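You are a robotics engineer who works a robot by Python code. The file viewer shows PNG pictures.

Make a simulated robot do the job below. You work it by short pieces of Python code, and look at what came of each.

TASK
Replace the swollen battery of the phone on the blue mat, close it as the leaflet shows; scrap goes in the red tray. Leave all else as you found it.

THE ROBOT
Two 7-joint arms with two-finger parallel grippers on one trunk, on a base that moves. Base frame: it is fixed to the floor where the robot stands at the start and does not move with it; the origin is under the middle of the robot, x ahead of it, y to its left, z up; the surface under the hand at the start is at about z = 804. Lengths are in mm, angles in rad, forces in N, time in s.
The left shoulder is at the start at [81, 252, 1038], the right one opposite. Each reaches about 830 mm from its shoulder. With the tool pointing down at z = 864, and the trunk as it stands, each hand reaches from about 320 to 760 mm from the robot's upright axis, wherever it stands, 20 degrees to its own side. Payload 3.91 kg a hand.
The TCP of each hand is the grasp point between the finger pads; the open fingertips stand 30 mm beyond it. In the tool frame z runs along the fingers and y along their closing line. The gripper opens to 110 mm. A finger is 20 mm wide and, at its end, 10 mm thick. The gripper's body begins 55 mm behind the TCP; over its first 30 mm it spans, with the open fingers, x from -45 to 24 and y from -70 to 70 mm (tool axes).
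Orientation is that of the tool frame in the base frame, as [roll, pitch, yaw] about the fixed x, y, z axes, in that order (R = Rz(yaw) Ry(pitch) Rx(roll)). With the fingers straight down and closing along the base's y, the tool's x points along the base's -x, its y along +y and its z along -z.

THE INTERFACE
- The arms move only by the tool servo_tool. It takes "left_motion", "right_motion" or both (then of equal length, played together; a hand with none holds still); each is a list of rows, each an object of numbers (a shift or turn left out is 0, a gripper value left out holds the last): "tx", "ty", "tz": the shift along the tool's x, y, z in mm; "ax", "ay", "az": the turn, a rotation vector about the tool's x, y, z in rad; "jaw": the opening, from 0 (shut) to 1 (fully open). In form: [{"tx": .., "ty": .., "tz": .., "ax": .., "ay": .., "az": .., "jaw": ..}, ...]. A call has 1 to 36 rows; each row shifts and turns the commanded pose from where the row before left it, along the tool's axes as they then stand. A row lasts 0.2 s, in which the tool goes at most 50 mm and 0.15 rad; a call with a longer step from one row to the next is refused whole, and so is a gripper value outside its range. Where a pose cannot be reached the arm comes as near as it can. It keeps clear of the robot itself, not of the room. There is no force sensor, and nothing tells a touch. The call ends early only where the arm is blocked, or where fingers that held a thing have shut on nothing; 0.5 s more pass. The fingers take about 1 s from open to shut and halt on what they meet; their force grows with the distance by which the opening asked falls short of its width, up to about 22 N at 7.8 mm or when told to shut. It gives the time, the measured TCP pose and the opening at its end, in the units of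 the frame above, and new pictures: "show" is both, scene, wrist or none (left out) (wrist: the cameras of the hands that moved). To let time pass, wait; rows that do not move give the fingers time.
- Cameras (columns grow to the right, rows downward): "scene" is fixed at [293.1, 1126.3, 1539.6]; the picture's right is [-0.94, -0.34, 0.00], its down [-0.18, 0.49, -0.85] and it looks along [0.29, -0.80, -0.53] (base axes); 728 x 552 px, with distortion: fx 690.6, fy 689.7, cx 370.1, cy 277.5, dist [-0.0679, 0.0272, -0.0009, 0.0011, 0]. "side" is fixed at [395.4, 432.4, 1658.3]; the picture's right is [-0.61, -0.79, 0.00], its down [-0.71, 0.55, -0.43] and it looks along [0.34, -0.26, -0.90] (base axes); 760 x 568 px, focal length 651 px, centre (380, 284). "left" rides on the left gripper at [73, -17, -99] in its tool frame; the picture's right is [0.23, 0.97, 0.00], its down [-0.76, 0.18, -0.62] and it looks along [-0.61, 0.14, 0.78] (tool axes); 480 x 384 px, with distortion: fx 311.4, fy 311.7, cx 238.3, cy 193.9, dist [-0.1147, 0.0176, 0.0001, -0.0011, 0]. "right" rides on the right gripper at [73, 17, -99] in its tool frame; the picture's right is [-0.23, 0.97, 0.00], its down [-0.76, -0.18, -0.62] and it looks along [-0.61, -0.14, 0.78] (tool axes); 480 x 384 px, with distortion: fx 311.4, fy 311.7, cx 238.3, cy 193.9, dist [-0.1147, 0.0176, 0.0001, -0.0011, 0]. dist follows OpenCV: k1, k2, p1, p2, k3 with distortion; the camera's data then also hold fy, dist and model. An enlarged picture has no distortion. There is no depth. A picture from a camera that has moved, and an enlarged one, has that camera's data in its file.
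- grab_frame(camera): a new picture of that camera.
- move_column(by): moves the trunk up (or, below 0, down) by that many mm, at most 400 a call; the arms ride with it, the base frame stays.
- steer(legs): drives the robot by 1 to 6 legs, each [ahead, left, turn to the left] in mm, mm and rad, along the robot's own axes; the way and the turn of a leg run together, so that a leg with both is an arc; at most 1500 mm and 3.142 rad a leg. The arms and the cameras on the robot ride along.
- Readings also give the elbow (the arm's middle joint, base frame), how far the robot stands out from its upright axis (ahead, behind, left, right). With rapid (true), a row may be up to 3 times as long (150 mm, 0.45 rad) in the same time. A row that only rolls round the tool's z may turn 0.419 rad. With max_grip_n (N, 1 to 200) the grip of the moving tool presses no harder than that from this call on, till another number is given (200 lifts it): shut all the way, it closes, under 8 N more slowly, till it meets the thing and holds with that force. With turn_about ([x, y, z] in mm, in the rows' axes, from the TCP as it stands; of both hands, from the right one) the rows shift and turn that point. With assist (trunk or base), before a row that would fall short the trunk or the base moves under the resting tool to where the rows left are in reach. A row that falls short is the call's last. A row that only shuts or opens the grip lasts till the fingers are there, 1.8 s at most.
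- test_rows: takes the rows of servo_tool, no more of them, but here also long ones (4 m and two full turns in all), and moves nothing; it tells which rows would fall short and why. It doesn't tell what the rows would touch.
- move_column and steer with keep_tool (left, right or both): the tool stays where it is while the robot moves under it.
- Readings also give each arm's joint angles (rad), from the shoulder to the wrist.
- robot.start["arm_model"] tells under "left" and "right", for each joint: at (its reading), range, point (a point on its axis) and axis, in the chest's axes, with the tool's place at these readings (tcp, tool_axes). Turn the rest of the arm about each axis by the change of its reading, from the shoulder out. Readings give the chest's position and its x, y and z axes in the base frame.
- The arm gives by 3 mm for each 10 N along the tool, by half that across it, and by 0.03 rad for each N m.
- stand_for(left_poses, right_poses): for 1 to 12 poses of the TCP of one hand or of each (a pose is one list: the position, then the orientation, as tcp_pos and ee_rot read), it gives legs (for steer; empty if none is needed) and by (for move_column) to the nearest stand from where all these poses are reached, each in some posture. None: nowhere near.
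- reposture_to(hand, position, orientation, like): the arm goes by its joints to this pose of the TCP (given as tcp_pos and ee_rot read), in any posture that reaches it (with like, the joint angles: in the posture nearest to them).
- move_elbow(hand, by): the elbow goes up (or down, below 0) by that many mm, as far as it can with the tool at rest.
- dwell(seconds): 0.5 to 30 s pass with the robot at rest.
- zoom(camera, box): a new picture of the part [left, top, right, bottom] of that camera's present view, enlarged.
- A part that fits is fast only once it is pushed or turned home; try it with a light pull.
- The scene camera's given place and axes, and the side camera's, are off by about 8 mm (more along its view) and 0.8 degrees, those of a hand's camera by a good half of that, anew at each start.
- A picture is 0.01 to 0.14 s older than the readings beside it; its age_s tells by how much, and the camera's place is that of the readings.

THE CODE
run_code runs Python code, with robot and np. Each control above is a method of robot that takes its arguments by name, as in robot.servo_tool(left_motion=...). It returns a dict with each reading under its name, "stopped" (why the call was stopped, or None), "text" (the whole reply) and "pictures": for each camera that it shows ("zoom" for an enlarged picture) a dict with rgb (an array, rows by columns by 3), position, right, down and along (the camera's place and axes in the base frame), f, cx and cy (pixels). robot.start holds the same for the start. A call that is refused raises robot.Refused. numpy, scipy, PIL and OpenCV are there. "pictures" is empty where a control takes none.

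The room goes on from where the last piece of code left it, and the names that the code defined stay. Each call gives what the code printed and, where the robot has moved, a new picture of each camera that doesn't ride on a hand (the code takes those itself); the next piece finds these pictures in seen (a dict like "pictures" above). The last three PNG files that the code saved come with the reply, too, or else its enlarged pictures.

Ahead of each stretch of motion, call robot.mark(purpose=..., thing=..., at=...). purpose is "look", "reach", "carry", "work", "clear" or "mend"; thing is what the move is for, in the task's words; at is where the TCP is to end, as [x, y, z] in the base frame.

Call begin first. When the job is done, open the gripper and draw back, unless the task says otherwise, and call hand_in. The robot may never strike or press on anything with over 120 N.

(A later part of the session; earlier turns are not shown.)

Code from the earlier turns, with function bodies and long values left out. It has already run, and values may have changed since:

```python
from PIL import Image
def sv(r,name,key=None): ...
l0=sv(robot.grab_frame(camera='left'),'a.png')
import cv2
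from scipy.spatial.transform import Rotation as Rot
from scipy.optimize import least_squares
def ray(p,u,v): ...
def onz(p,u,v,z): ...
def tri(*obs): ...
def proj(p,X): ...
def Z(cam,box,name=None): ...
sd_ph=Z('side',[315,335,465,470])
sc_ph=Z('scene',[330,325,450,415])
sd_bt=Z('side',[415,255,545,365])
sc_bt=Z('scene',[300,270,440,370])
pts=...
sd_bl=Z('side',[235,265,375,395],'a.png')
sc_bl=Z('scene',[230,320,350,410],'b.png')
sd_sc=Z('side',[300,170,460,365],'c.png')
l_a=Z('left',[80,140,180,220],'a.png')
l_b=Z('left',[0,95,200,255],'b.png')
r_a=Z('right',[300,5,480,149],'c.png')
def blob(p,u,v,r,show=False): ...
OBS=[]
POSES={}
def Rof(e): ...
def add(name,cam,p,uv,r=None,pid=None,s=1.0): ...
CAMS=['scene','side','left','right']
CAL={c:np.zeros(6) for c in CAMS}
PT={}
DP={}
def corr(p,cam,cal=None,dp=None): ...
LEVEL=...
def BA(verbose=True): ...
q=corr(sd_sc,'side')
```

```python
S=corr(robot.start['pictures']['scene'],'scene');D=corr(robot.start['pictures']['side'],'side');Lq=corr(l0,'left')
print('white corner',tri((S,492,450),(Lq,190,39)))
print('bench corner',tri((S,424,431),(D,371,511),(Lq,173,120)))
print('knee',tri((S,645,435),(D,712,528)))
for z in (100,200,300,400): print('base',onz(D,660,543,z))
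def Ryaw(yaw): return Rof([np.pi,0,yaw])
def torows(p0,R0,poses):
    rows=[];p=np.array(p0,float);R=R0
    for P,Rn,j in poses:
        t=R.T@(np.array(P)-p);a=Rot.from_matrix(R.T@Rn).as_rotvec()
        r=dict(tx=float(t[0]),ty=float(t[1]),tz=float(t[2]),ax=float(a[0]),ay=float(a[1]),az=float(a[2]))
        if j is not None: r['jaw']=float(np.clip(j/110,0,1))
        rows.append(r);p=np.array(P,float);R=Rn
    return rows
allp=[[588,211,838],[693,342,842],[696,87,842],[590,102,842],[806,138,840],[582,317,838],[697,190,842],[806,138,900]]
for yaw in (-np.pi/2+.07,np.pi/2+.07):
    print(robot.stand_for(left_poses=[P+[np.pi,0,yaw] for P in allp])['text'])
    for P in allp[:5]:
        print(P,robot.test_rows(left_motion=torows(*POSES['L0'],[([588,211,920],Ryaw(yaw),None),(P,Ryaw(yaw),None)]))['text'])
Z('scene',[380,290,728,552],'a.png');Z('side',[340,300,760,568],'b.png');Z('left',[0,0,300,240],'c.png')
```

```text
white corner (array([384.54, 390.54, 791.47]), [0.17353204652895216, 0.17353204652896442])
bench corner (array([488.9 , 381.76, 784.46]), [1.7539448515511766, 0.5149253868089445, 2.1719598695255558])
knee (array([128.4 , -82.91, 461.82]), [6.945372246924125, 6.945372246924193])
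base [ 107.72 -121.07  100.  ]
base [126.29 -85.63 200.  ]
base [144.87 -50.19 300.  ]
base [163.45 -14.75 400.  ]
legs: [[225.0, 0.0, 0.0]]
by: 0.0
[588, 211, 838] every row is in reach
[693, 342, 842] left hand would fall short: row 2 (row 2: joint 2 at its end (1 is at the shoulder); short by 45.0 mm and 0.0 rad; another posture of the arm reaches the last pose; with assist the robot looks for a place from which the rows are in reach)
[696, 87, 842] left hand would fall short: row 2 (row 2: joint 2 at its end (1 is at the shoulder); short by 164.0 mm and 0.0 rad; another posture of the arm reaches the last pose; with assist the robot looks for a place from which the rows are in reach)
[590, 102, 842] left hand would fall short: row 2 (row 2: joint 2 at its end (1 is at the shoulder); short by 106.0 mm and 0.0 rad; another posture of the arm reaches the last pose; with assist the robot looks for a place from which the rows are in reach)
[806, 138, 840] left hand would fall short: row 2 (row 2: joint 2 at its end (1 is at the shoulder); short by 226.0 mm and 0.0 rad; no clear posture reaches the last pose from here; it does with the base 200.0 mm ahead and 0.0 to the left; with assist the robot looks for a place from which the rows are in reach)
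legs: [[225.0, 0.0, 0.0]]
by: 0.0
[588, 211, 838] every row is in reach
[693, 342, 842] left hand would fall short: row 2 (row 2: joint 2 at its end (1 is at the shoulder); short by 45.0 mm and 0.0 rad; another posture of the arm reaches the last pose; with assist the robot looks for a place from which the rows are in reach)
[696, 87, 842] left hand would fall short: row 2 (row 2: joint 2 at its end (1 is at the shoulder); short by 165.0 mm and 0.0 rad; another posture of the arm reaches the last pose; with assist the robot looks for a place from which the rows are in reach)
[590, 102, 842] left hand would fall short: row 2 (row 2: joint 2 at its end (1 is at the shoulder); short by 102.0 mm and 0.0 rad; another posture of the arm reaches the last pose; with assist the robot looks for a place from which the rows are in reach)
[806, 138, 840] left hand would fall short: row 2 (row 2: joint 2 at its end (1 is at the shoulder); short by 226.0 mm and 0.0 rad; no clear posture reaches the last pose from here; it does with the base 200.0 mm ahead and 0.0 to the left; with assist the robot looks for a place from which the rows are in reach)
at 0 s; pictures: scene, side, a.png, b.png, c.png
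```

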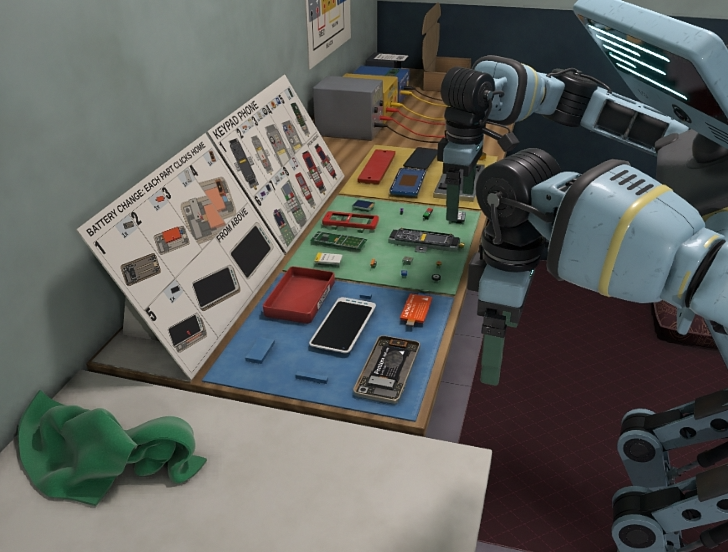

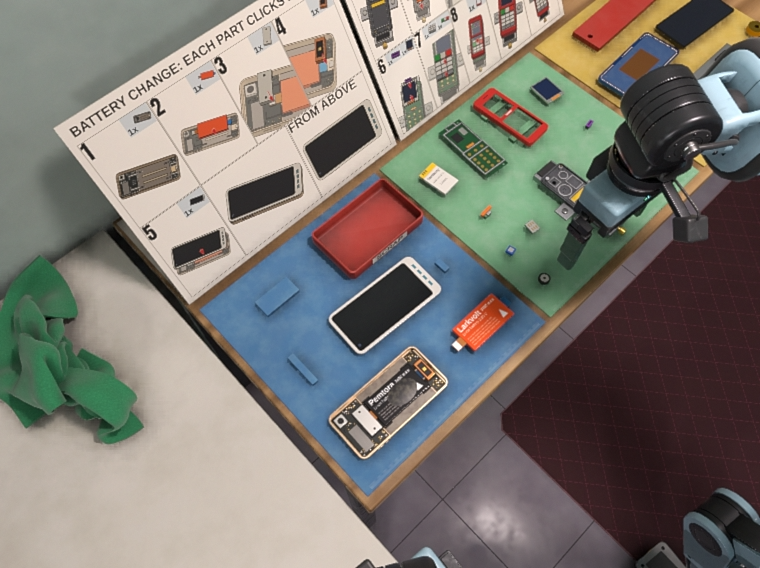

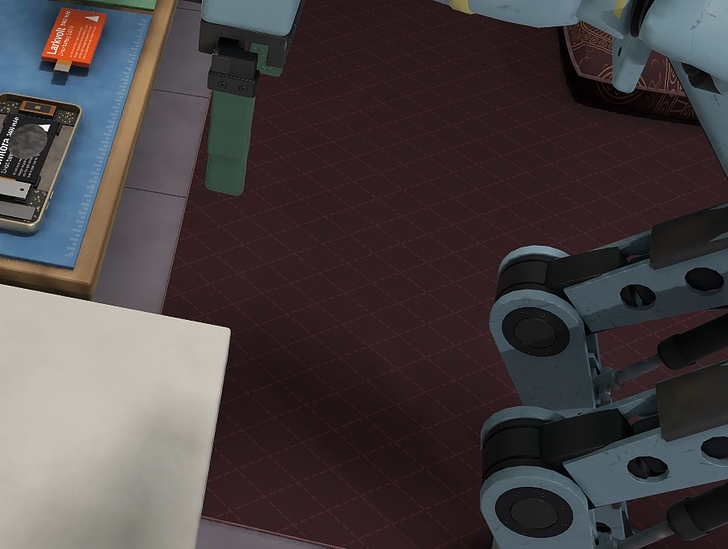

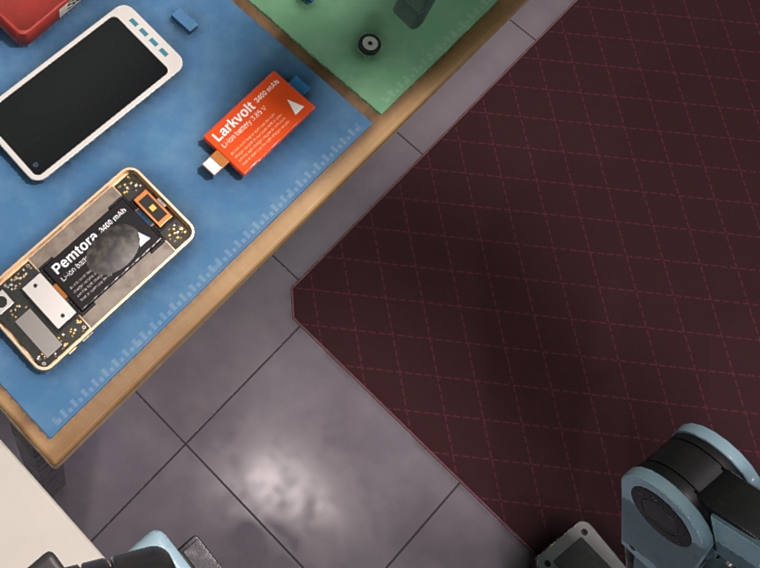

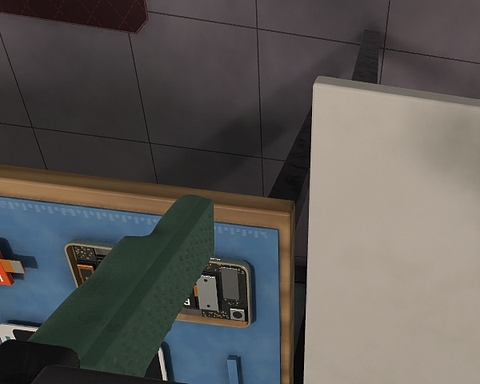

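```python
AM=robot.start['arm_model']
def fk(hand,q,chest,CA):
    m=AM[hand];R=np.eye(3);t=np.zeros(3);pts=[]
    for i in range(7):
        a=np.array(m['axis'][i]);p=np.array(m['point'][i]);pts.append(R@p+t)
        Ri=Rot.from_rotvec(a*(q[i]-m['at'][i])).as_matrix()
        t=t+R@(p-Ri@p);R=R@Ri
    P=R@np.array(m['tcp'])+t;T=R@np.array(m['tool_axes']).T
    return chest+CA@P,CA@T,[chest+CA@p for p in pts]
CA=np.array(robot.start['chest axes']).T;ch=np.array(robot.start['chest position'])
print(fk('left',AM['left']['at'],ch,CA)[:2])
def ik(hand,q0,P,R,chest,lo2=None):
    rg=np.array(AM[hand]['range']).copy()
    if lo2: rg[1]=lo2
    mid=rg.mean(1);hw=(rg[:,1]-rg[:,0])/2
    def f(q):
        p,T,_=fk(hand,q,chest,CA)
        return np.r_[p-P,200*Rot.from_matrix(T@R.T).as_rotvec(),((q-mid)/hw)**4*1.0,(q-q0)*.1]
    s=least_squares(f,np.clip(q0,rg[:,0]+1e-3,rg[:,1]-1e-3),bounds=(rg[:,0],rg[:,1]))
    return s.x,np.linalg.norm(s.fun[:6]),fk(hand,s.x,chest,CA)[2][3]
for st in ([225,-100,0],[225,-150,0],[250,-200,0]):
  for br,q0 in (([1.6,2.565],AM['left']['at']),([-.4,1.5],[2.386,0.197,1.433,1.328,1.393,-1.799,1.976])):
    print(st,br)
    for P in allp:
        q,e,el=ik('left',np.array(q0),np.array(P),Ryaw(-np.pi/2+.07),ch+st,br);print('  ',P,q,round(e,1),el)
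```

```text
(array([ 380.05,  438.7 , 1048.15]), array([[-1., -0.,  0.],
       [-0.,  1.,  0.],
       [-0.,  0., -1.]]))
[225, -100, 0] [1.6, 2.565]
   [588, 211, 838] [ 0.11  2.36  0.16  2.39  1.81 -0.8   2.63] 0.0 [ 440.13  382.67 1237.63]
   [693, 342, 842] [-0.03  2.11  0.27  1.85  1.92 -1.08  2.07] 0.0 [ 430.73  432.31 1167.41]
   [696, 87, 842] [-0.59  2.44  1.06  2.    1.75 -1.23  2.83] 0.0 [ 559.81  346.11 1129.92]
   [590, 102, 842] [-0.14  2.55  0.59  2.4   1.82 -0.83  3.  ] 0.2 [ 513.97  321.94 1234.91]
   [806, 138, 840] [-0.75  2.47  1.19  1.54  1.77 -1.35  2.45] 0.0 [ 577.46  335.7  1092.95]
   [582, 317, 838] [ 0.38  2.27 -0.26  2.28  1.9  -0.79  2.19] 0.0 [ 375.21  410.25 1237.34]
   [697, 190, 842] [-0.24  2.36  0.57  2.01  1.91 -1.01  2.51] 0.0 [ 503.93  373.93 1187.47]
   [806, 138, 900] [-0.65  2.47  1.22  1.53  1.84 -1.45  2.43] 0.0 [ 570.8   335.7  1119.55]
[225, -100, 0] [-0.4, 1.5]
   [588, 211, 838] [ 1.84  1.31 -1.27  2.4   1.52 -1.63  2.71] 0.0 [ 414.12  465.54 1012.44]
   [693, 342, 842] [ 1.78  1.32 -1.15  1.85  1.5  -1.65  2.15] 0.0 [ 411.35  466.23 1009.39]
   [696, 87, 842] [ 2.21  0.78 -1.66  2.    1.59 -1.51  2.86] 0.0 [ 561.4   364.16 1050.35]
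   [590, 102, 842] [ 1.49  0.81 -0.86  2.39  1.39 -2.01  3.  ] 6.2 [510.55 375.41 901.7 ]
   [806, 138, 840] [ 2.19  0.71 -1.64  1.54  1.6  -1.52  2.47] 0.0 [ 576.86  344.25 1045.11]
   [582, 317, 838] [ 0.49  1.32  0.21  2.28  1.44 -1.81  2.29] 0.0 [325.79 475.05 959.8 ]
   [697, 190, 842] [ 2.16  1.05 -1.6   2.01  1.56 -1.55  2.6 ] 0.0 [ 496.38  424.47 1038.83]
   [806, 138, 900] [ 2.33  0.7  -1.68  1.53  1.7  -1.58  2.46] 0.0 [ 574.76  342.31 1082.61]
[225, -150, 0] [1.6, 2.565]
   [588, 211, 838] [ 0.24  2.33 -0.05  2.34  1.87 -0.77  2.41] 0.0 [ 410.44  343.1  1243.18]
   [693, 342, 842] [-0.    2.02  0.26  1.75  1.9  -1.15  1.94] 0.0 [ 412.4   397.79 1147.88]
   [696, 87, 842] [-0.39  2.39  0.8   2.02  1.84 -1.1   2.68] 0.0 [ 531.08  311.42 1165.09]
   [590, 102, 842] [-0.07  2.38  0.47  2.41  1.77 -0.89  2.86] 0.0 [ 479.43  320.43 1219.98]
   [806, 138, 840] [-0.62  2.42  0.99  1.53  1.87 -1.25  2.32] 0.0 [ 559.47  301.97 1117.26]
   [582, 317, 838] [ 0.57  2.1  -0.39  2.17  1.85 -0.96  2.05] 0.0 [ 335.43  393.62 1197.15]
   [697, 190, 842] [-0.14  2.32  0.4   1.98  1.96 -0.97  2.34] 0.0 [ 481.04  336.36 1196.98]
   [806, 138, 900] [-0.53  2.42  1.02  1.52  1.93 -1.37  2.3 ] 0.0 [ 550.05  302.49 1142.06]
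[225, -150, 0] [-0.4, 1.5]
   [588, 211, 838] [ 1.03  1.32 -0.37  2.34  1.46 -1.79  2.5 ] 0.0 [370.04 420.29 965.08]
   [693, 342, 842] [ 1.44  1.31 -0.73  1.75  1.43 -1.73  1.99] 0.0 [397.24 417.76 986.62]
   [696, 87, 842] [ 2.19  0.92 -1.63  2.02  1.57 -1.53  2.74] 0.0 [ 530.29  347.12 1044.23]
   [590, 102, 842] [ 2.14  1.13 -1.58  2.41  1.55 -1.56  2.93] 0.0 [ 474.88  388.36 1035.66]
   [806, 138, 840] [ 2.18  0.8  -1.63  1.53  1.59 -1.53  2.37] 0.0 [ 556.86  319.81 1042.17]
   [582, 317, 838] [ 0.16  1.32  0.54  2.17  1.44 -1.78  2.11] 0.0 [300.23 427.47 967.34]
   [697, 190, 842] [ 2.13  1.16 -1.55  1.98  1.56 -1.56  2.46] 0.0 [ 465.24  393.85 1034.31]
   [806, 138, 900] [ 2.32  0.8  -1.66  1.52  1.68 -1.6   2.36] 0.0 [ 555.52  317.93 1077.48]
[250, -200, 0] [1.6, 2.565]
   [588, 211, 838] [ 0.43  2.29 -0.31  2.35  1.87 -0.76  2.22] 0.0 [ 390.4   306.8  1244.93]
   [693, 342, 842] [ 0.19  1.93  0.07  1.71  1.87 -1.19  1.81] 0.0 [ 403.59  361.48 1137.56]
   [696, 87, 842] [-0.17  2.36  0.5   2.11  1.89 -0.96  2.56] 0.0 [ 517.83  274.77 1200.16]
   [590, 102, 842] [ 0.16  2.36  0.15  2.48  1.78 -0.79  2.7 ] 0.0 [ 456.28  282.04 1244.1 ]
   [806, 138, 840] [-0.44  2.36  0.72  1.62  1.96 -1.14  2.23] 0.0 [ 554.47  272.33 1148.19]
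   [582, 317, 838] [ 0.85  2.06 -0.67  2.12  1.83 -1.03  1.88] 0.0 [ 316.14  353.33 1180.57]
   [697, 190, 842] [ 0.02  2.25  0.19  2.01  1.96 -0.94  2.22] 0.0 [ 468.51  305.74 1204.27]
   [806, 138, 900] [-0.34  2.35  0.76  1.61  2.02 -1.26  2.2 ] 0.0 [ 540.72  273.46 1170.95]
[250, -200, 0] [-0.4, 1.5]
   [588, 211, 838] [ 0.3   1.32  0.38  2.35  1.46 -1.8   2.32] 0.0 [335.72 376.33 962.45]
   [693, 342, 842] [ 1.    1.32 -0.23  1.71  1.36 -1.8   1.84] 0.0 [392.37 371.62 968.59]
   [696, 87, 842] [ 2.15  1.09 -1.59  2.11  1.56 -1.55  2.66] 0.0 [ 509.18  332.64 1037.35]
   [590, 102, 842] [ 1.72  1.32 -1.13  2.48  1.52 -1.67  2.78] 0.0 [ 433.59  366.64 1004.27]
   [806, 138, 840] [ 2.16  0.95 -1.6   1.62  1.57 -1.54  2.31] 0.0 [ 546.53  304.95 1038.72]
   [582, 317, 838] [-0.38  1.29  1.06  2.12  1.47 -1.71  1.94] 0.0 [282.02 378.01 988.38]
   [697, 190, 842] [ 1.94  1.31 -1.35  2.01  1.53 -1.61  2.34] 0.0 [ 442.86  364.81 1020.95]
   [806, 138, 900] [ 2.32  0.95 -1.64  1.61  1.67 -1.62  2.3 ] 0.0 [ 546.03  303.31 1071.04]
at 0 s; pictures: none, as the robot has not moved
```

```python
robot.mark(purpose='reach',thing='phone on the blue mat',at=[607,269,1047])
r=robot.steer(legs=[[225,-170,0]]);print(r['text'])
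l1=sv(robot.grab_frame(camera='left'),'a.png')
az=np.arcsin(0.2278);el=np.arctan2(0.6234,0.7819)
MA=np.c_[[np.sin(az),np.cos(az),0],[-np.cos(el)*np.cos(az),np.cos(el)*np.sin(az),-np.sin(el)],[-np.sin(el)*np.cos(az),np.sin(el)*np.sin(az),np.cos(el)]]
MP=np.array([75*np.cos(az),-75*np.sin(az),-99])
def tcp_from(p):
    A=np.c_[p['right'],p['down'],p['along']];U,_,Vt=np.linalg.svd(A);R=U@Vt@MA.T
    return np.array(p['position'])-R@MP,R
def eul(R): 
    e=Rot.from_matrix(R).as_euler('xyz');e[0]=(e[0])%(2*np.pi)-np.pi;return [round(float(x),4) for x in e]
for p in (l0,l1):
    P,R=tcp_from(p);print(P,eul(R))
```

```text
time_s: 2.0
left_tcp_pos: [616.0, 263.7, 1047.4]
left_ee_rot: [3.14, 0.0, 3.139]
left_opening: 110.1
left_joint angles: [0.684, 2.037, 0.208, 1.96, 2.119, -1.656, 0.442]
left_elbow: [326.0, 376.1, 1196.0]
right_tcp_pos: [780.6, -202.4, 1002.6]
right_ee_rot: [3.14, -0.002, 3.138]
right_opening: 110.2
right_joint angles: [2.386, 0.197, -1.431, 1.326, -1.393, 1.799, -1.976]
right_elbow: [632.1, -463.1, 1114.9]
trunk travel left (down, up): [-299.0, 215.0]
robot x, y, heading: [231.0, -169.0, -0.001]
stands out: [598.0, 315.0, 623.0, 359.0]
chest position: [296.0, -173.7, 1049.6]
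chest axes: [[0.8317, -0.002, -0.5553], [0.0035, 1.0, 0.0015], [0.5552, -0.0032, 0.8317]]
[ 380.74  439.86 1047.91] [0.0001, 0.0001, 3.1414]
[ 613.42  264.09 1048.13] [-0.0019, -0.0028, 3.1377]
at 2 s; pictures: scene, side, a.png
```

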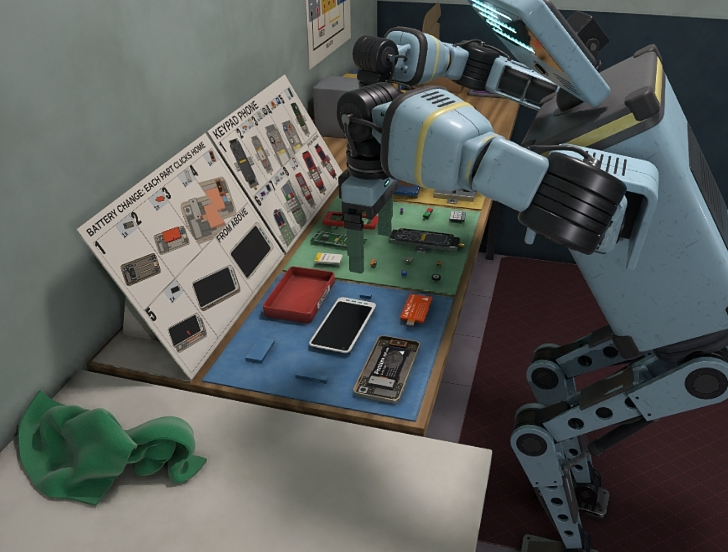

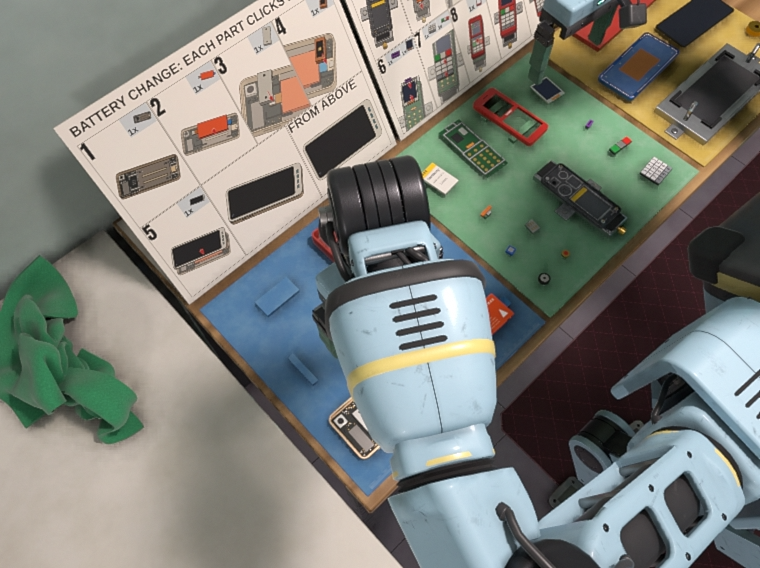

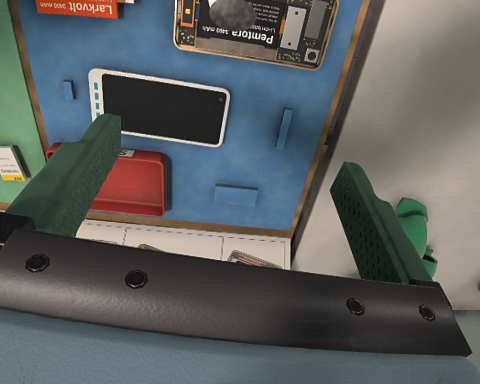

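```python
from PIL import ImageDraw
def Zp(cam,X,name=None,mag=6,full=None):
    full=full or robot.grab_frame(camera=cam)['pictures'][cam]
    H,W,_=full['rgb'].shape;u,v=proj(corr(full,cam),X)[0]
    w,h=W/mag,H/mag
    x0=int(np.clip(u-w/2,0,W-w));y0=int(np.clip(v-h/2,0,H-h))
    return Z(cam,[x0,y0,x0+w,y0+h],name)
def up(p,name,k=2,marks=None,cam=None,lines=None,dp=None):
    im=Image.fromarray(p['rgb']);im=im.resize((im.width*k,im.height*k),Image.BICUBIC);d=ImageDraw.Draw(im)
    if marks is not None:
        for u,v in (proj(corr(p,cam,dp=dp),marks)+.5)*k-.5: d.line([u-4,v,u+4,v],fill=(0,255,0));d.line([u,v-4,u,v+4],fill=(0,255,0))
    for L in lines or []:
        d.line([tuple(x) for x in (proj(corr(p,cam,dp=dp),L)+.5)*k-.5],fill=(0,255,0))
    im.save(name)
def h(u,v,k=2): return ((u+.5)/k-.5,(v+.5)/k-.5)
l1a=Z('left',[255,0,345,72]);l1b=Z('left',[45,60,135,132]);l1c=Z('left',[190,90,340,210])
up(l1a,'a.png');up(l1b,'b.png');up(l1c,'c.png')
l1d=Z('left',[150,0,230,64])
for p,ns in((l1a,['hole1','hole2','cam','screwB']),(l1b,['btn1','btn2','btn3','btn4','s1','s2','s3','s4']),(l1c,['dot','c1','c2','c3','c4','g1','g2','g3','g4']),(l1d,['spk'])):
    for n in ns: print(n,proj(corr(p,'left'),PT[n])[0]*2)
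```

```text
hole1 [361.54 495.42]
hole2 [437.76 176.65]
cam [574.09 611.51]
screwB [263.16 631.13]
btn1 [595.16 601.38]
btn2 [585.18 508.07]
btn3 [574.75 410.42]
btn4 [563.8  309.09]
s1 [342.08 441.54]
s2 [259.56 431.26]
s3 [214.04 244.68]
s4 [299.12 255.27]
dot [196.42  75.68]
c1 [588.08 392.91]
c2 [542.12 386.88]
c3 [601.62 135.81]
c4 [651.11 141.91]
g1 [409.8  747.25]
g2 [153.53 721.22]
g3 [165.03 619.32]
g4 [431.66 647.14]
spk [465.24 167.18]
at 2 s; pictures: a.png, b.png, c.png
```

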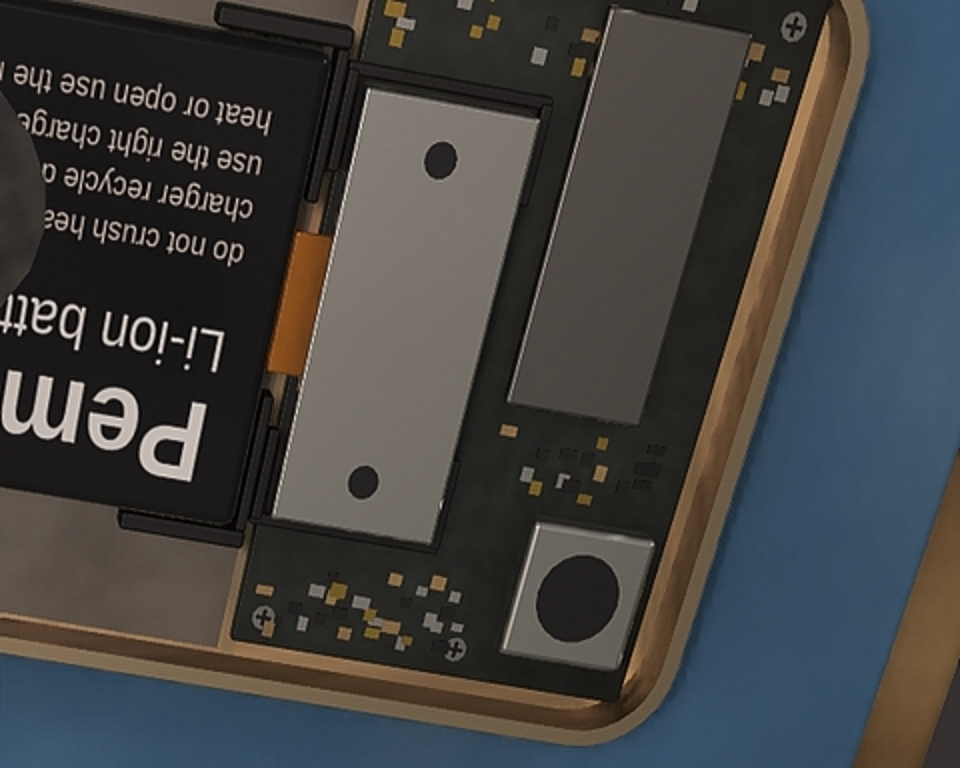

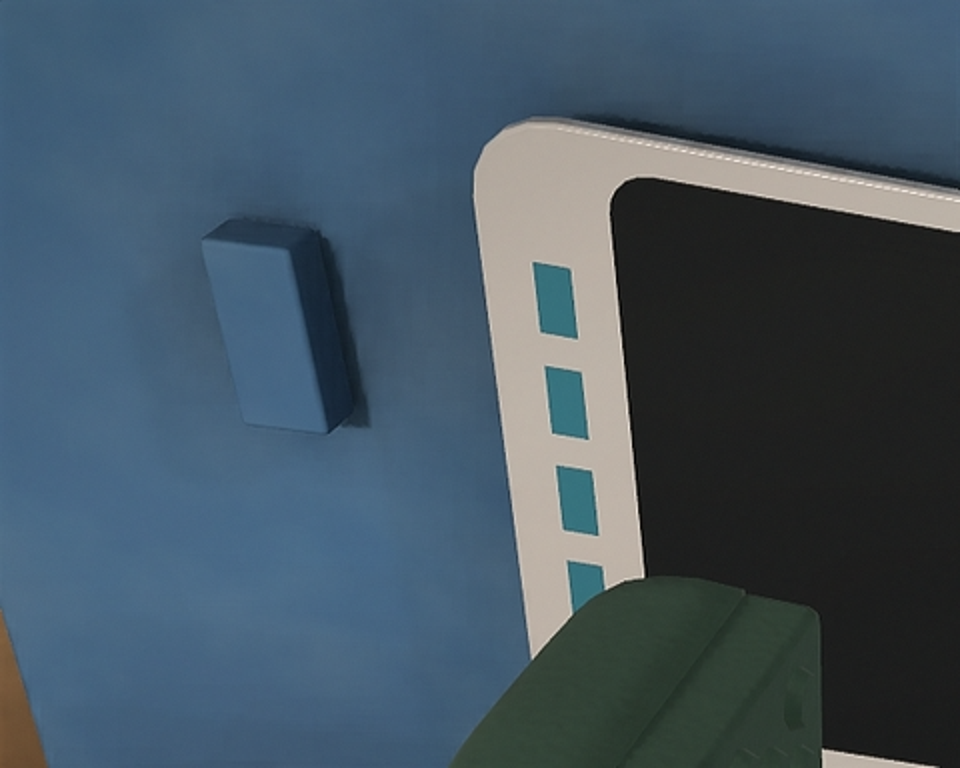

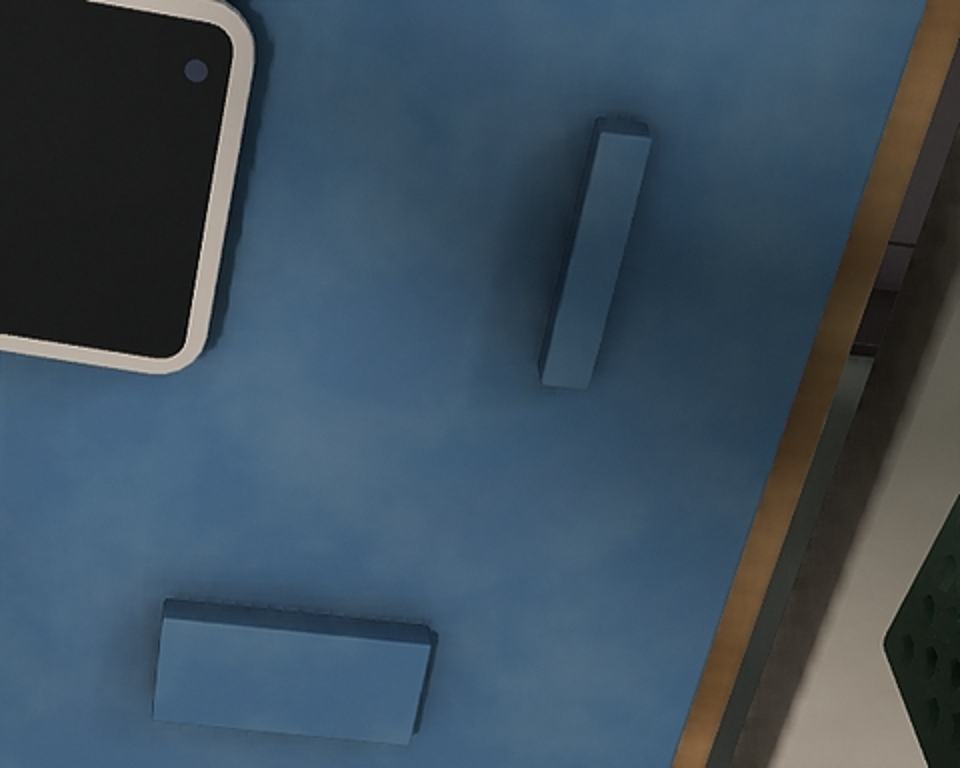

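```python
for n,uv,r_ in [('hole1',(363,482),8),('hole2',(441,160),9),('cam',(578,598),21),('screwB',(263,616),None)]: add(n,'left',l1a,h(*uv),r_,'L1')
for n,uv,r_ in [('btn4',(555,300),16),('btn3',(567,402),16),('btn2',(577,501),16),('s1',(327,433),None),('s2',(244,425),None),('s3',(202,240),None),('s4',(289,249),None)]: add(n,'left',l1b,h(*uv),r_,'L1',1.5)
for n,uv,r_ in [('dot',(196,70),6),('c1',(589,389),None),('c2',(542,385),None),('c3',(601,132),None),('c4',(651,138),None),('g1',(409,745),None),('g2',(153,719),None),('g3',(163,617),None),('g4',(431,644),None)]: add(n,'left',l1c,h(*uv),r_,'L1',1.5)
add('spk','left',l1d,h(462,155),9,'L1')
BA()
ftA110=Z('left',[65,100,145,164]);ftB110=Z('left',[315,150,395,214])
up(ftA110,'a.png');up(ftB110,'b.png')
sc_f1=Z('scene',[310,195,431,286],'c.png')
```

```text
blob fail spk left None
rms 0.3569254028998205
scene [ 0.19 -1.67  8.68] [-0.25 -0.49  0.23]
side [-1.41 -1.89 -3.09] [ 0.45 -0.07  0.81]
left [ 1.67 -3.08 -0.  ] [ 0.01 -0.09  0.37]
right [0.16 2.09 0.17] [-0.07  0.07 -0.05]
L0 [-0.07 -0.04 -0.  ] [-0.12  0.14 -0.36]
L1 [ 0.04  0.05 -0.02] [ 0.22 -0.11  0.09]
R0 [ 0.02 -0.    0.01] [ 0.01 -0.06  0.07]
hole1 [596.45 317.38 806.43] [2.4  2.15 2.86]
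hole2 [566.54 315.44 806.46] [2.39 2.14 2.86]
cam [602.69 344.32 805.31] [2.4  2.17 2.87]
spk [588.37 211.06 806.55] [2.41 2.11 2.9 ]
screwB [612.84 311.96 801.78] [2.41 2.16 2.89]
screwA [550.79 307.92 801.79] [2.39 2.15 2.89]
b1 [606.95 144.52 810.83] [2.47 2.19 2.91]
b2 [613.82  62.73 810.82] [2.52 2.22 2.91]
b3 [571.33  58.83 810.83] [2.48 2.21 2.91]
b4 [564.03 140.29 810.82] [2.45 2.19 2.91]
tri [580.87  71.05 810.86] [2.45 2.16 2.91]
btn1 [718.75 121.47 808.58] [2.54 2.19 2.92]
btn2 [706.73 121.06 808.58] [2.52 2.18 2.92]
btn3 [694.75 120.61 808.59] [2.51 2.18 2.92]
btn4 [682.79 120.15 808.58] [2.5  2.17 2.92]
dot [670.68 259.74 808.6 ] [2.44 2.14 2.92]
s1 [706.17  91.87 805.25] [2.55 2.25 2.94]
s2 [707.12  82.5  805.25] [2.55 2.26 2.94]
s3 [685.55  80.55 805.26] [2.53 2.26 2.94]
s4 [684.59  89.93 805.26] [2.52 2.24 2.94]
g1 [818.65 337.44 805.26] [2.65 2.32 2.94]
g2 [823.61 278.24 805.25] [2.66 2.29 2.94]
g3 [794.31 275.62 805.26] [2.62 2.27 2.94]
g4 [789.15 334.83 805.25] [2.6  2.29 2.94]
c1 [719.58 348.97 805.25] [2.5  2.25 2.94]
c2 [720.34 339.48 805.26] [2.5  2.25 2.94]
c3 [667.11 334.66 805.25] [2.45 2.21 2.94]
c4 [666.25 343.97 805.25] [2.45 2.22 2.94]
at 2 s; pictures: a.png, b.png, c.png
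```

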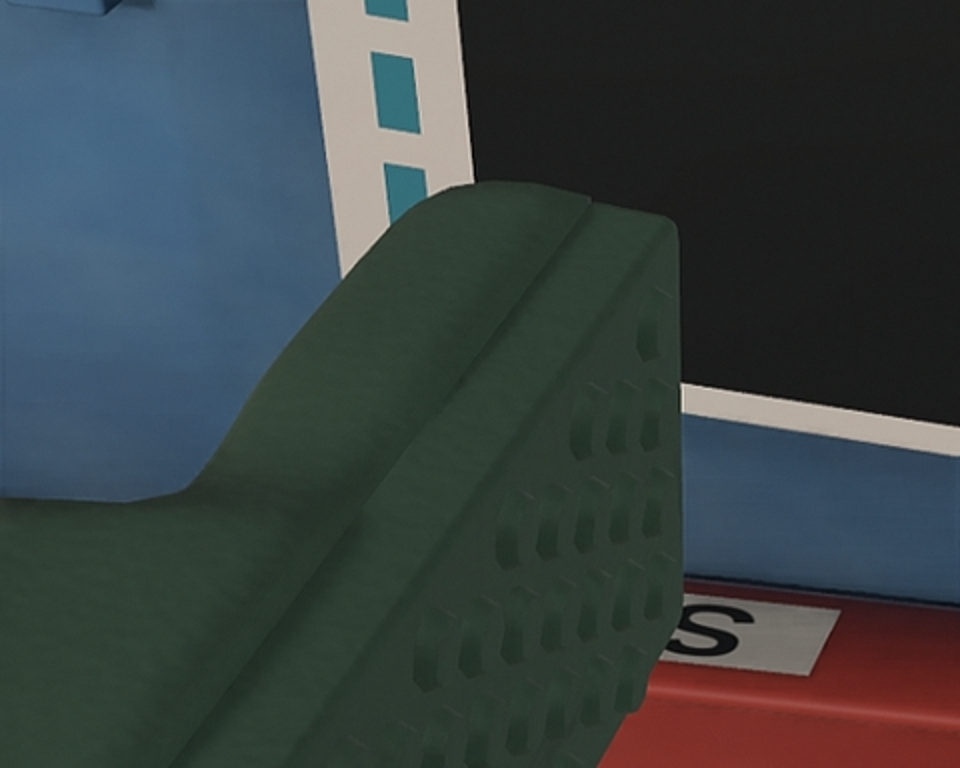

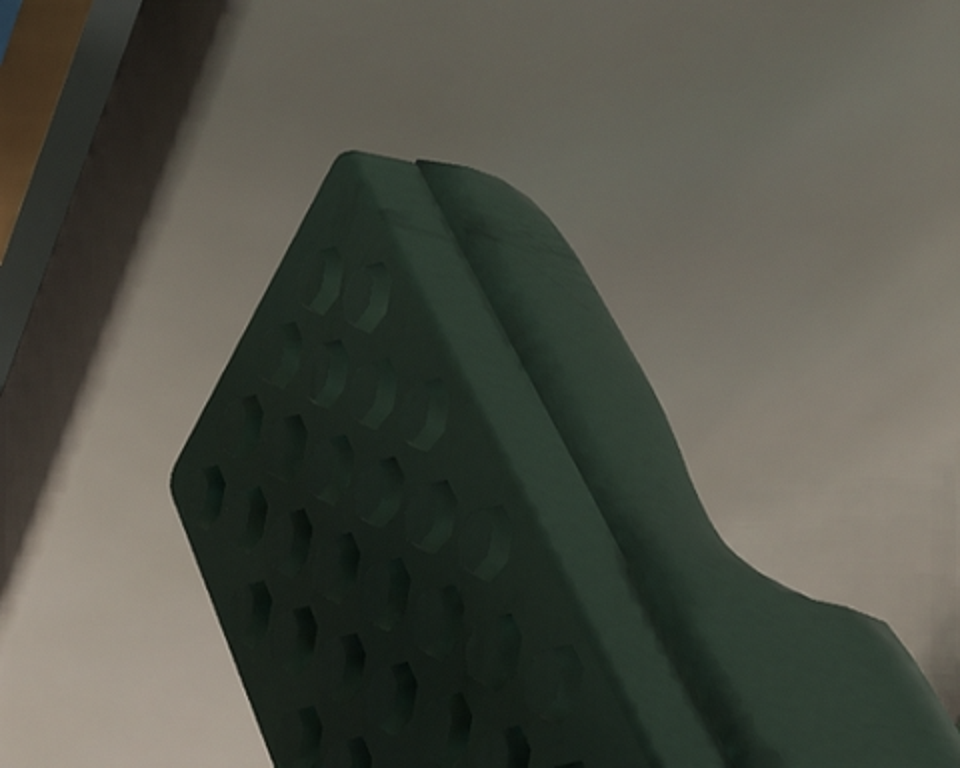

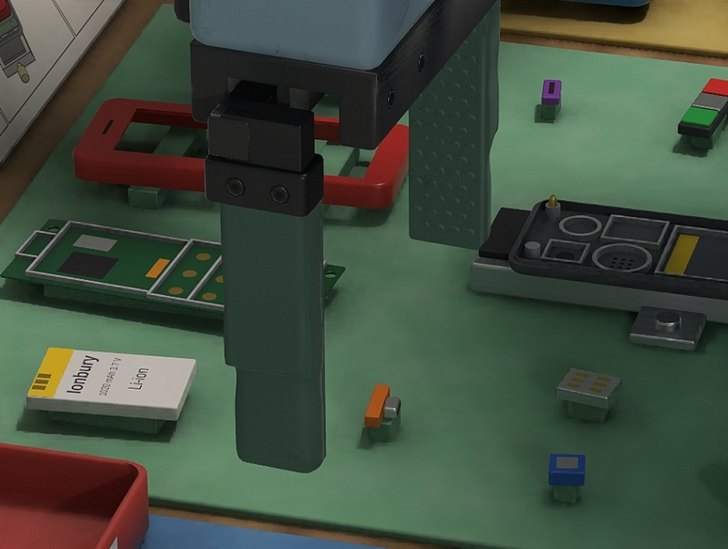

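```python
TOBS=[] # (sx, y, cam, pic, u, v, sigma, pid, (P,R))
T1=tcp_from(l1)
for sx,y,p,uv in [(1,-55,ftA110,(678,217)),(-1,-55,ftA110,(684,616)),(1,55,ftB110,(343,149)),(-1,55,ftB110,(168,480))]: TOBS.append((sx,y,'left',p,*h(*uv),2.0,'L1',T1))
for sx,y,uv in [(-1,-55,(409,238)),(1,-55,(483,248))]: TOBS.append((sx,y,'scene',sc_f1,*uv,2.0,'L1',T1))
FG=np.array([10.,30.,0.])
def BA(verbose=True,show=None):
    from collections import Counter
    global FG
    cnt=Counter(o[0] for o in OBS);names=[n for n in cnt if cnt[n]>=2]
    obs=[o for o in OBS if o[0] in names]
    pids=sorted({o[6] for o in obs if o[6]}|{o[7] for o in TOBS})
    for n in names:
        if n not in PT: PT[n]=tri(*[(corr(o[2],o[1]),o[3],o[4]) for o in obs if o[0]==n])[0]
    x0=np.r_[np.concatenate([CAL[c] for c in CAMS]),np.concatenate([DP.get(i,np.zeros(6)) for i in pids]),np.concatenate([PT[n] for n in names]),FG]
    grp={}
    for i,o in enumerate(obs): grp.setdefault(id(o[2]),[]).append(i)
    def un(x):
        cal={c:x[6*i:6*i+6] for i,c in enumerate(CAMS)};k=24
        dp={p:x[k+6*i:k+6*i+6] for i,p in enumerate(pids)};k+=6*len(pids)
        return cal,dp,{n:x[k+3*i:k+3*i+3] for i,n in enumerate(names)}
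    def f(x):
        cal,dp,P=un(x);res=np.zeros((len(obs),2));fg=x[-3:]
        for ii in grp.values():
            o=obs[ii[0]];q=corr(o[2],o[1],cal,dp.get(o[6]))
            res[ii]=(proj(q,[P[obs[i][0]] for i in ii])-[obs[i][3:5] for i in ii])/np.array([obs[i][5] for i in ii])[:,None]
        r=[res.ravel()]
        for sx,y,cam,p,u,v,s,pid,(TP,TR) in TOBS:
            X=TP+TR@[sx*fg[0],y+np.sign(y)*fg[2],fg[1]]
            if cam!='left':
                C=TP+TR@MP;X=X+dp[pid][:3]+np.cross(dp[pid][3:],X-C)
            r.append((proj(corr(p,cam,cal),X)[0]-[u,v])/s)
        for c in CAMS:
            s=1 if c in('scene','side') else 0.55
            r.append(cal[c]/(np.array([5,5,8,.008,.008,.008])*s))
        for p in pids: r.append(dp[p]/np.array([.1,.1,.1,.0004,.0004,.0004]))
        r.append((fg-[10,30,0])/[.5,.2,.2])
        for L in LEVEL:
            z=np.array([P[n][2] for n in L if n in P])
            if len(z): r.append((z-z.mean())/0.1)
        return np.concatenate(r)
    s=least_squares(f,x0,x_scale='jac',loss='soft_l1',f_scale=2,max_nfev=30)
    cal,dp,P=un(s.x);CAL.update(cal);DP.update(dp);PT.update(P);FG=s.x[-3:]
    ff=f(s.x);res=ff[:2*len(obs)].reshape(-1,2)
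    sd=np.sqrt(np.diag(np.linalg.pinv(s.jac.T@s.jac)));_,_,SP=un(sd)
    if verbose:
        print('rms',np.sqrt((res**2).mean()),'FG',FG,'tool res',ff[2*len(obs):2*len(obs)+2*len(TOBS)])
        for c in CAMS: print(c,CAL[c][:3],np.degrees(CAL[c][3:]))
        for p in pids: print(p,DP[p][:3],DP[p][3:]*1000)
        for n in names:
            if show is None or n in show: print(n,PT[n],SP[n])
        for o,r in zip(obs,res):
            if np.abs(r).max()>2.5: print('  out',o[0],o[1],o[6],r)
BA()
```

```text
rms 0.3738548667981135 FG [ 9.61 30.02  0.01] tool res [-0.03  0.18  0.05  0.17  0.08 -1.03  0.04  0.15  0.61 -1.05 -2.05 -0.17]
scene [ 0.96 -6.54  6.54] [-0.27 -0.39  0.16]
side [ 0.47 -2.49 -7.45] [ 0.45 -0.03  0.85]
left [ 2.94 -3.33 -5.49] [-0.13 -0.31  0.32]
right [-0.42  2.61 -3.97] [-0.06  0.1  -0.03]
L0 [-0.01 -0.02 -0.01] [-0.11  0.1  -0.13]
L1 [ 0.01  0.02 -0.  ] [ 0.15 -0.11  0.01]
R0 [ 0. -0.  0.] [ 0.01 -0.01  0.01]
hole1 [593.65 316.45 811.8 ] [0.54 0.53 0.66]
hole2 [563.79 314.54 811.82] [0.55 0.52 0.65]
cam [599.93 343.33 810.59] [0.55 0.56 0.69]
spk [585.46 210.32 812.05] [0.54 0.58 0.75]
screwB [610.   311.03 807.2 ] [0.56 0.56 0.73]
screwA [548.03 307.03 807.21] [0.6  0.6  0.74]
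b1 [603.93 143.84 816.45] [0.68 0.79 0.83]
b2 [610.69  62.28 816.45] [0.7  0.87 0.83]
b3 [568.31  58.39 816.45] [0.69 0.88 0.83]
b4 [561.12 139.59 816.44] [0.68 0.82 0.83]
tri [577.83  70.57 816.49] [0.57 0.75 0.82]
btn1 [715.64 120.7  813.9 ] [0.54 0.64 0.8 ]
btn2 [703.65 120.28 813.89] [0.52 0.62 0.8 ]
btn3 [691.67 119.85 813.9 ] [0.51 0.62 0.79]
btn4 [679.71 119.42 813.9 ] [0.51 0.62 0.79]
dot [667.73 258.87 813.91] [0.51 0.53 0.78]
s1 [703.15  91.   810.39] [0.57 0.77 0.85]
s2 [704.1   81.62 810.39] [0.58 0.79 0.85]
s3 [682.52  79.72 810.4 ] [0.57 0.78 0.85]
s4 [681.57  89.11 810.4 ] [0.56 0.76 0.85]
g1 [815.67 336.35 810.39] [0.74 0.76 0.85]
g2 [820.6  277.19 810.38] [0.73 0.74 0.85]
g3 [791.32 274.58 810.39] [0.7  0.72 0.85]
g4 [786.2  333.75 810.38] [0.7  0.74 0.85]
c1 [716.71 347.9  810.39] [0.62 0.7  0.84]
c2 [717.47 338.41 810.39] [0.62 0.69 0.84]
c3 [664.31 333.62 810.39] [0.58 0.66 0.84]
c4 [663.45 342.91 810.39] [0.58 0.66 0.84]
at 2 s; pictures: none, as the robot has not moved
```

```python
up(l1d,'a.png')
sc_sp=Z('scene',[340,300,461,391]);
im=Image.fromarray(sc_sp['rgb']).crop((230,200,490,350)).resize((1040,600),Image.BICUBIC);im.save('b.png')
im=Image.fromarray(sd_ph['rgb']).crop((410,40,640,260)).resize((920,880),Image.BICUBIC);im.save('c.png')
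```

```text
at 2 s; pictures: a.png, b.png, c.png
```

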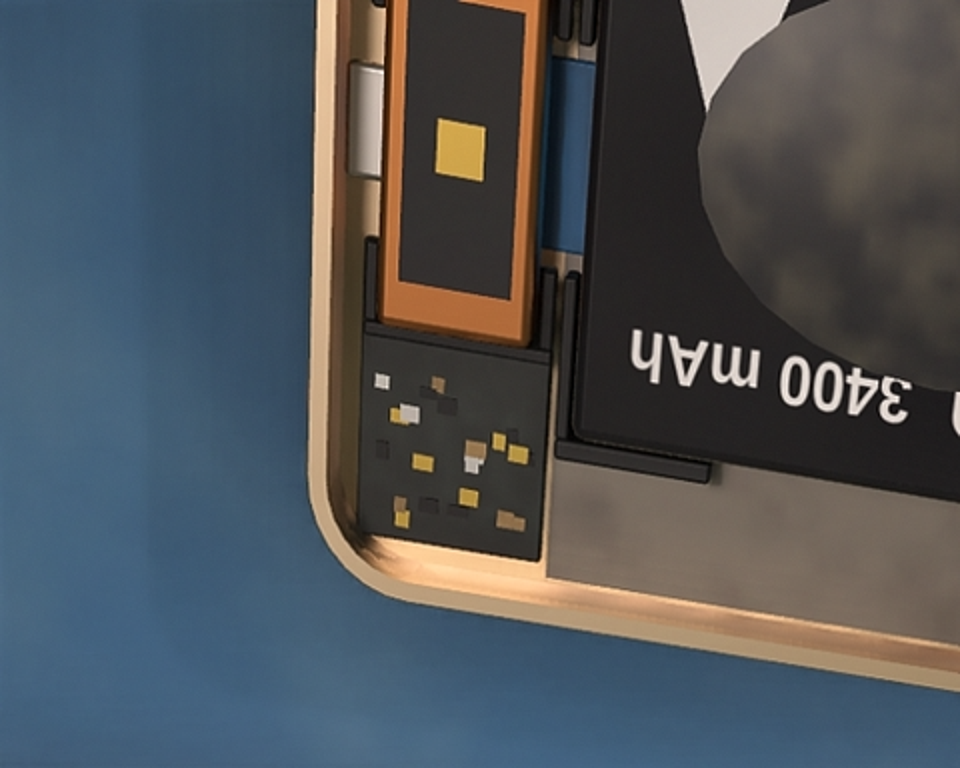

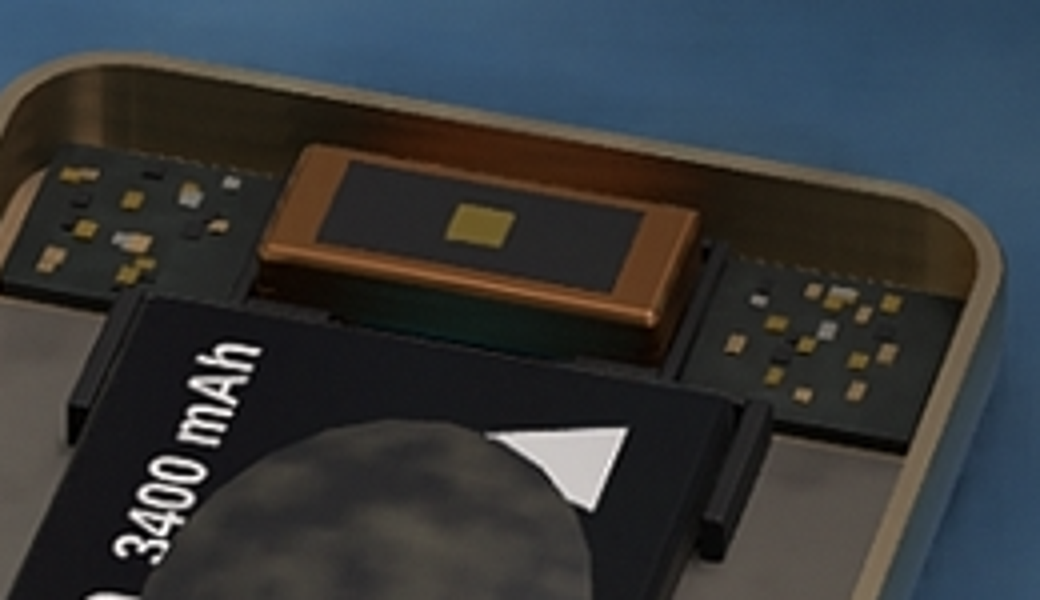

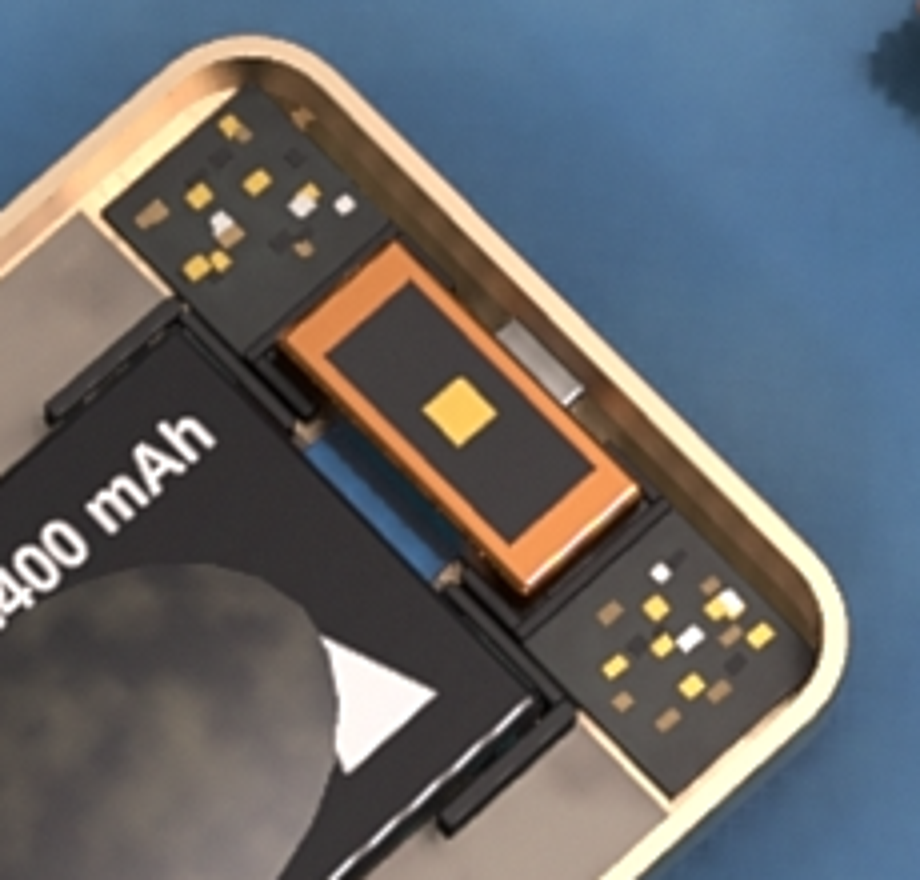

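```python
from scipy.spatial.transform import Slerp
PHI=0.064;YAW=-np.pi/2+PHI
def uv_axes(phi): return np.array([np.cos(phi),np.sin(phi),0]),np.array([-np.sin(phi),np.cos(phi),0])
U,V=uv_axes(PHI);EZ=np.array([0,0,1.])
ST={}
def now():
    p=robot.grab_frame(camera='left')['pictures']['left'];P,R=tcp_from(p);ST.update(P=P,R=R,pic=p);return P,R
def path(P0,R0,j0,way,R1,j1,n=None,rad=25,vmax=42,rot=(0,1),jw=(0,1)):
    pts=[np.array(P0,float)]+[np.array(w,float) for w in way];c=[pts[0]]
    for a,b,d in zip(pts,pts[1:],pts[2:]):
        r1=min(rad,np.linalg.norm(b-a)*.5);r2=min(rad,np.linalg.norm(d-b)*.5)
        s=b+(a-b)/np.linalg.norm(a-b)*r1;e=b+(d-b)/np.linalg.norm(d-b)*r2
        c+=[(1-t)**2*s+2*t*(1-t)*b+t*t*e for t in np.linspace(0,1,12)]
    c=np.array(c+[pts[-1]]);L=np.r_[0,np.cumsum(np.linalg.norm(np.diff(c,axis=0),axis=1))]
    ang=Rot.from_matrix(R0.T@R1).magnitude()
    def prof(t,a=.3):
        v=1/(1-a);return np.where(t<a,v*t*t/(2*a),np.where(t>1-a,1-v*(1-t)**2/(2*a),v*(t-a/2)))
    n=n or int(max(2,np.ceil(L[-1]*1.43/vmax),np.ceil(ang*1.43/.14/(rot[1]-rot[0]))))
    s=prof(np.arange(1,n+1)/n);sl=Slerp([0,1],Rot.from_matrix([R0,R1]));out=[]
    for x in s:
        P=np.array([np.interp(x*L[-1],L,c[:,i]) for i in range(3)])
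        j=None if j1 is None else j0+(j1-j0)*np.clip((x-jw[0])/(jw[1]-jw[0]),0,1)
        out.append((P,sl(np.clip((x-rot[0])/(rot[1]-rot[0]),0,1)).as_matrix(),j))
    return out
CMD={}
def run(poses,frm=None,**kw):
    P0,R0=frm or (ST['P'],ST['R'])
    r=robot.servo_tool(left_motion=torows(P0,R0,poses),**kw)
    CMD.update(P=poses[-1][0],R=poses[-1][1])
    P,R=now();ST['jaw']=r['left_opening'];ST['r']=r
    print('t',r['time_s'],'stopped',r['stopped'],'P',P,'err',P-poses[-1][0],'rot err mrad',1000*Rot.from_matrix(R@poses[-1][1].T).as_rotvec(),'jaw',r['left_opening'],'q',r['left_joint angles'],'read',r['left_tcp_pos'])
    return r
P0,R0=now()
hv=PT['spk']+1.5*V;hv[2]=872
ps=path(P0,R0,110,[hv],Ryaw(YAW),38)
t=robot.test_rows(left_motion=torows(P0,R0,ps));print(len(ps),t['text'])
t2=robot.test_rows(left_motion=torows(P0,R0,[(np.array(P,float),Ryaw(YAW),None) for P in [hv,[585,211,840],[693,85,842],[578,315,840],[690,341,842],[582,262,840],[803,138,840],[586,101,842],[582,262,840],[694,192,840],[582,275,840]]]));print(t2['text'])
if 'every row' in t['text']:
    robot.mark(purpose='reach',thing='orange part over the battery tab',at=[float(x) for x in hv])
    r=run(ps);up(ST['pic'],'a.png')
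```

```text
17 every row is in reach
every row is in reach
t 5.9 stopped None P [584.37 211.73 872.54] err [-1.   -0.08  0.54] rot err mrad [-2.56  1.01  0.12] jaw 37.7 q [0.492, 2.152, -0.126, 2.34, 1.876, -1.018, 2.313] read [585.8, 214.3, 870.3]
at 6 s; pictures: scene, side, a.png
```

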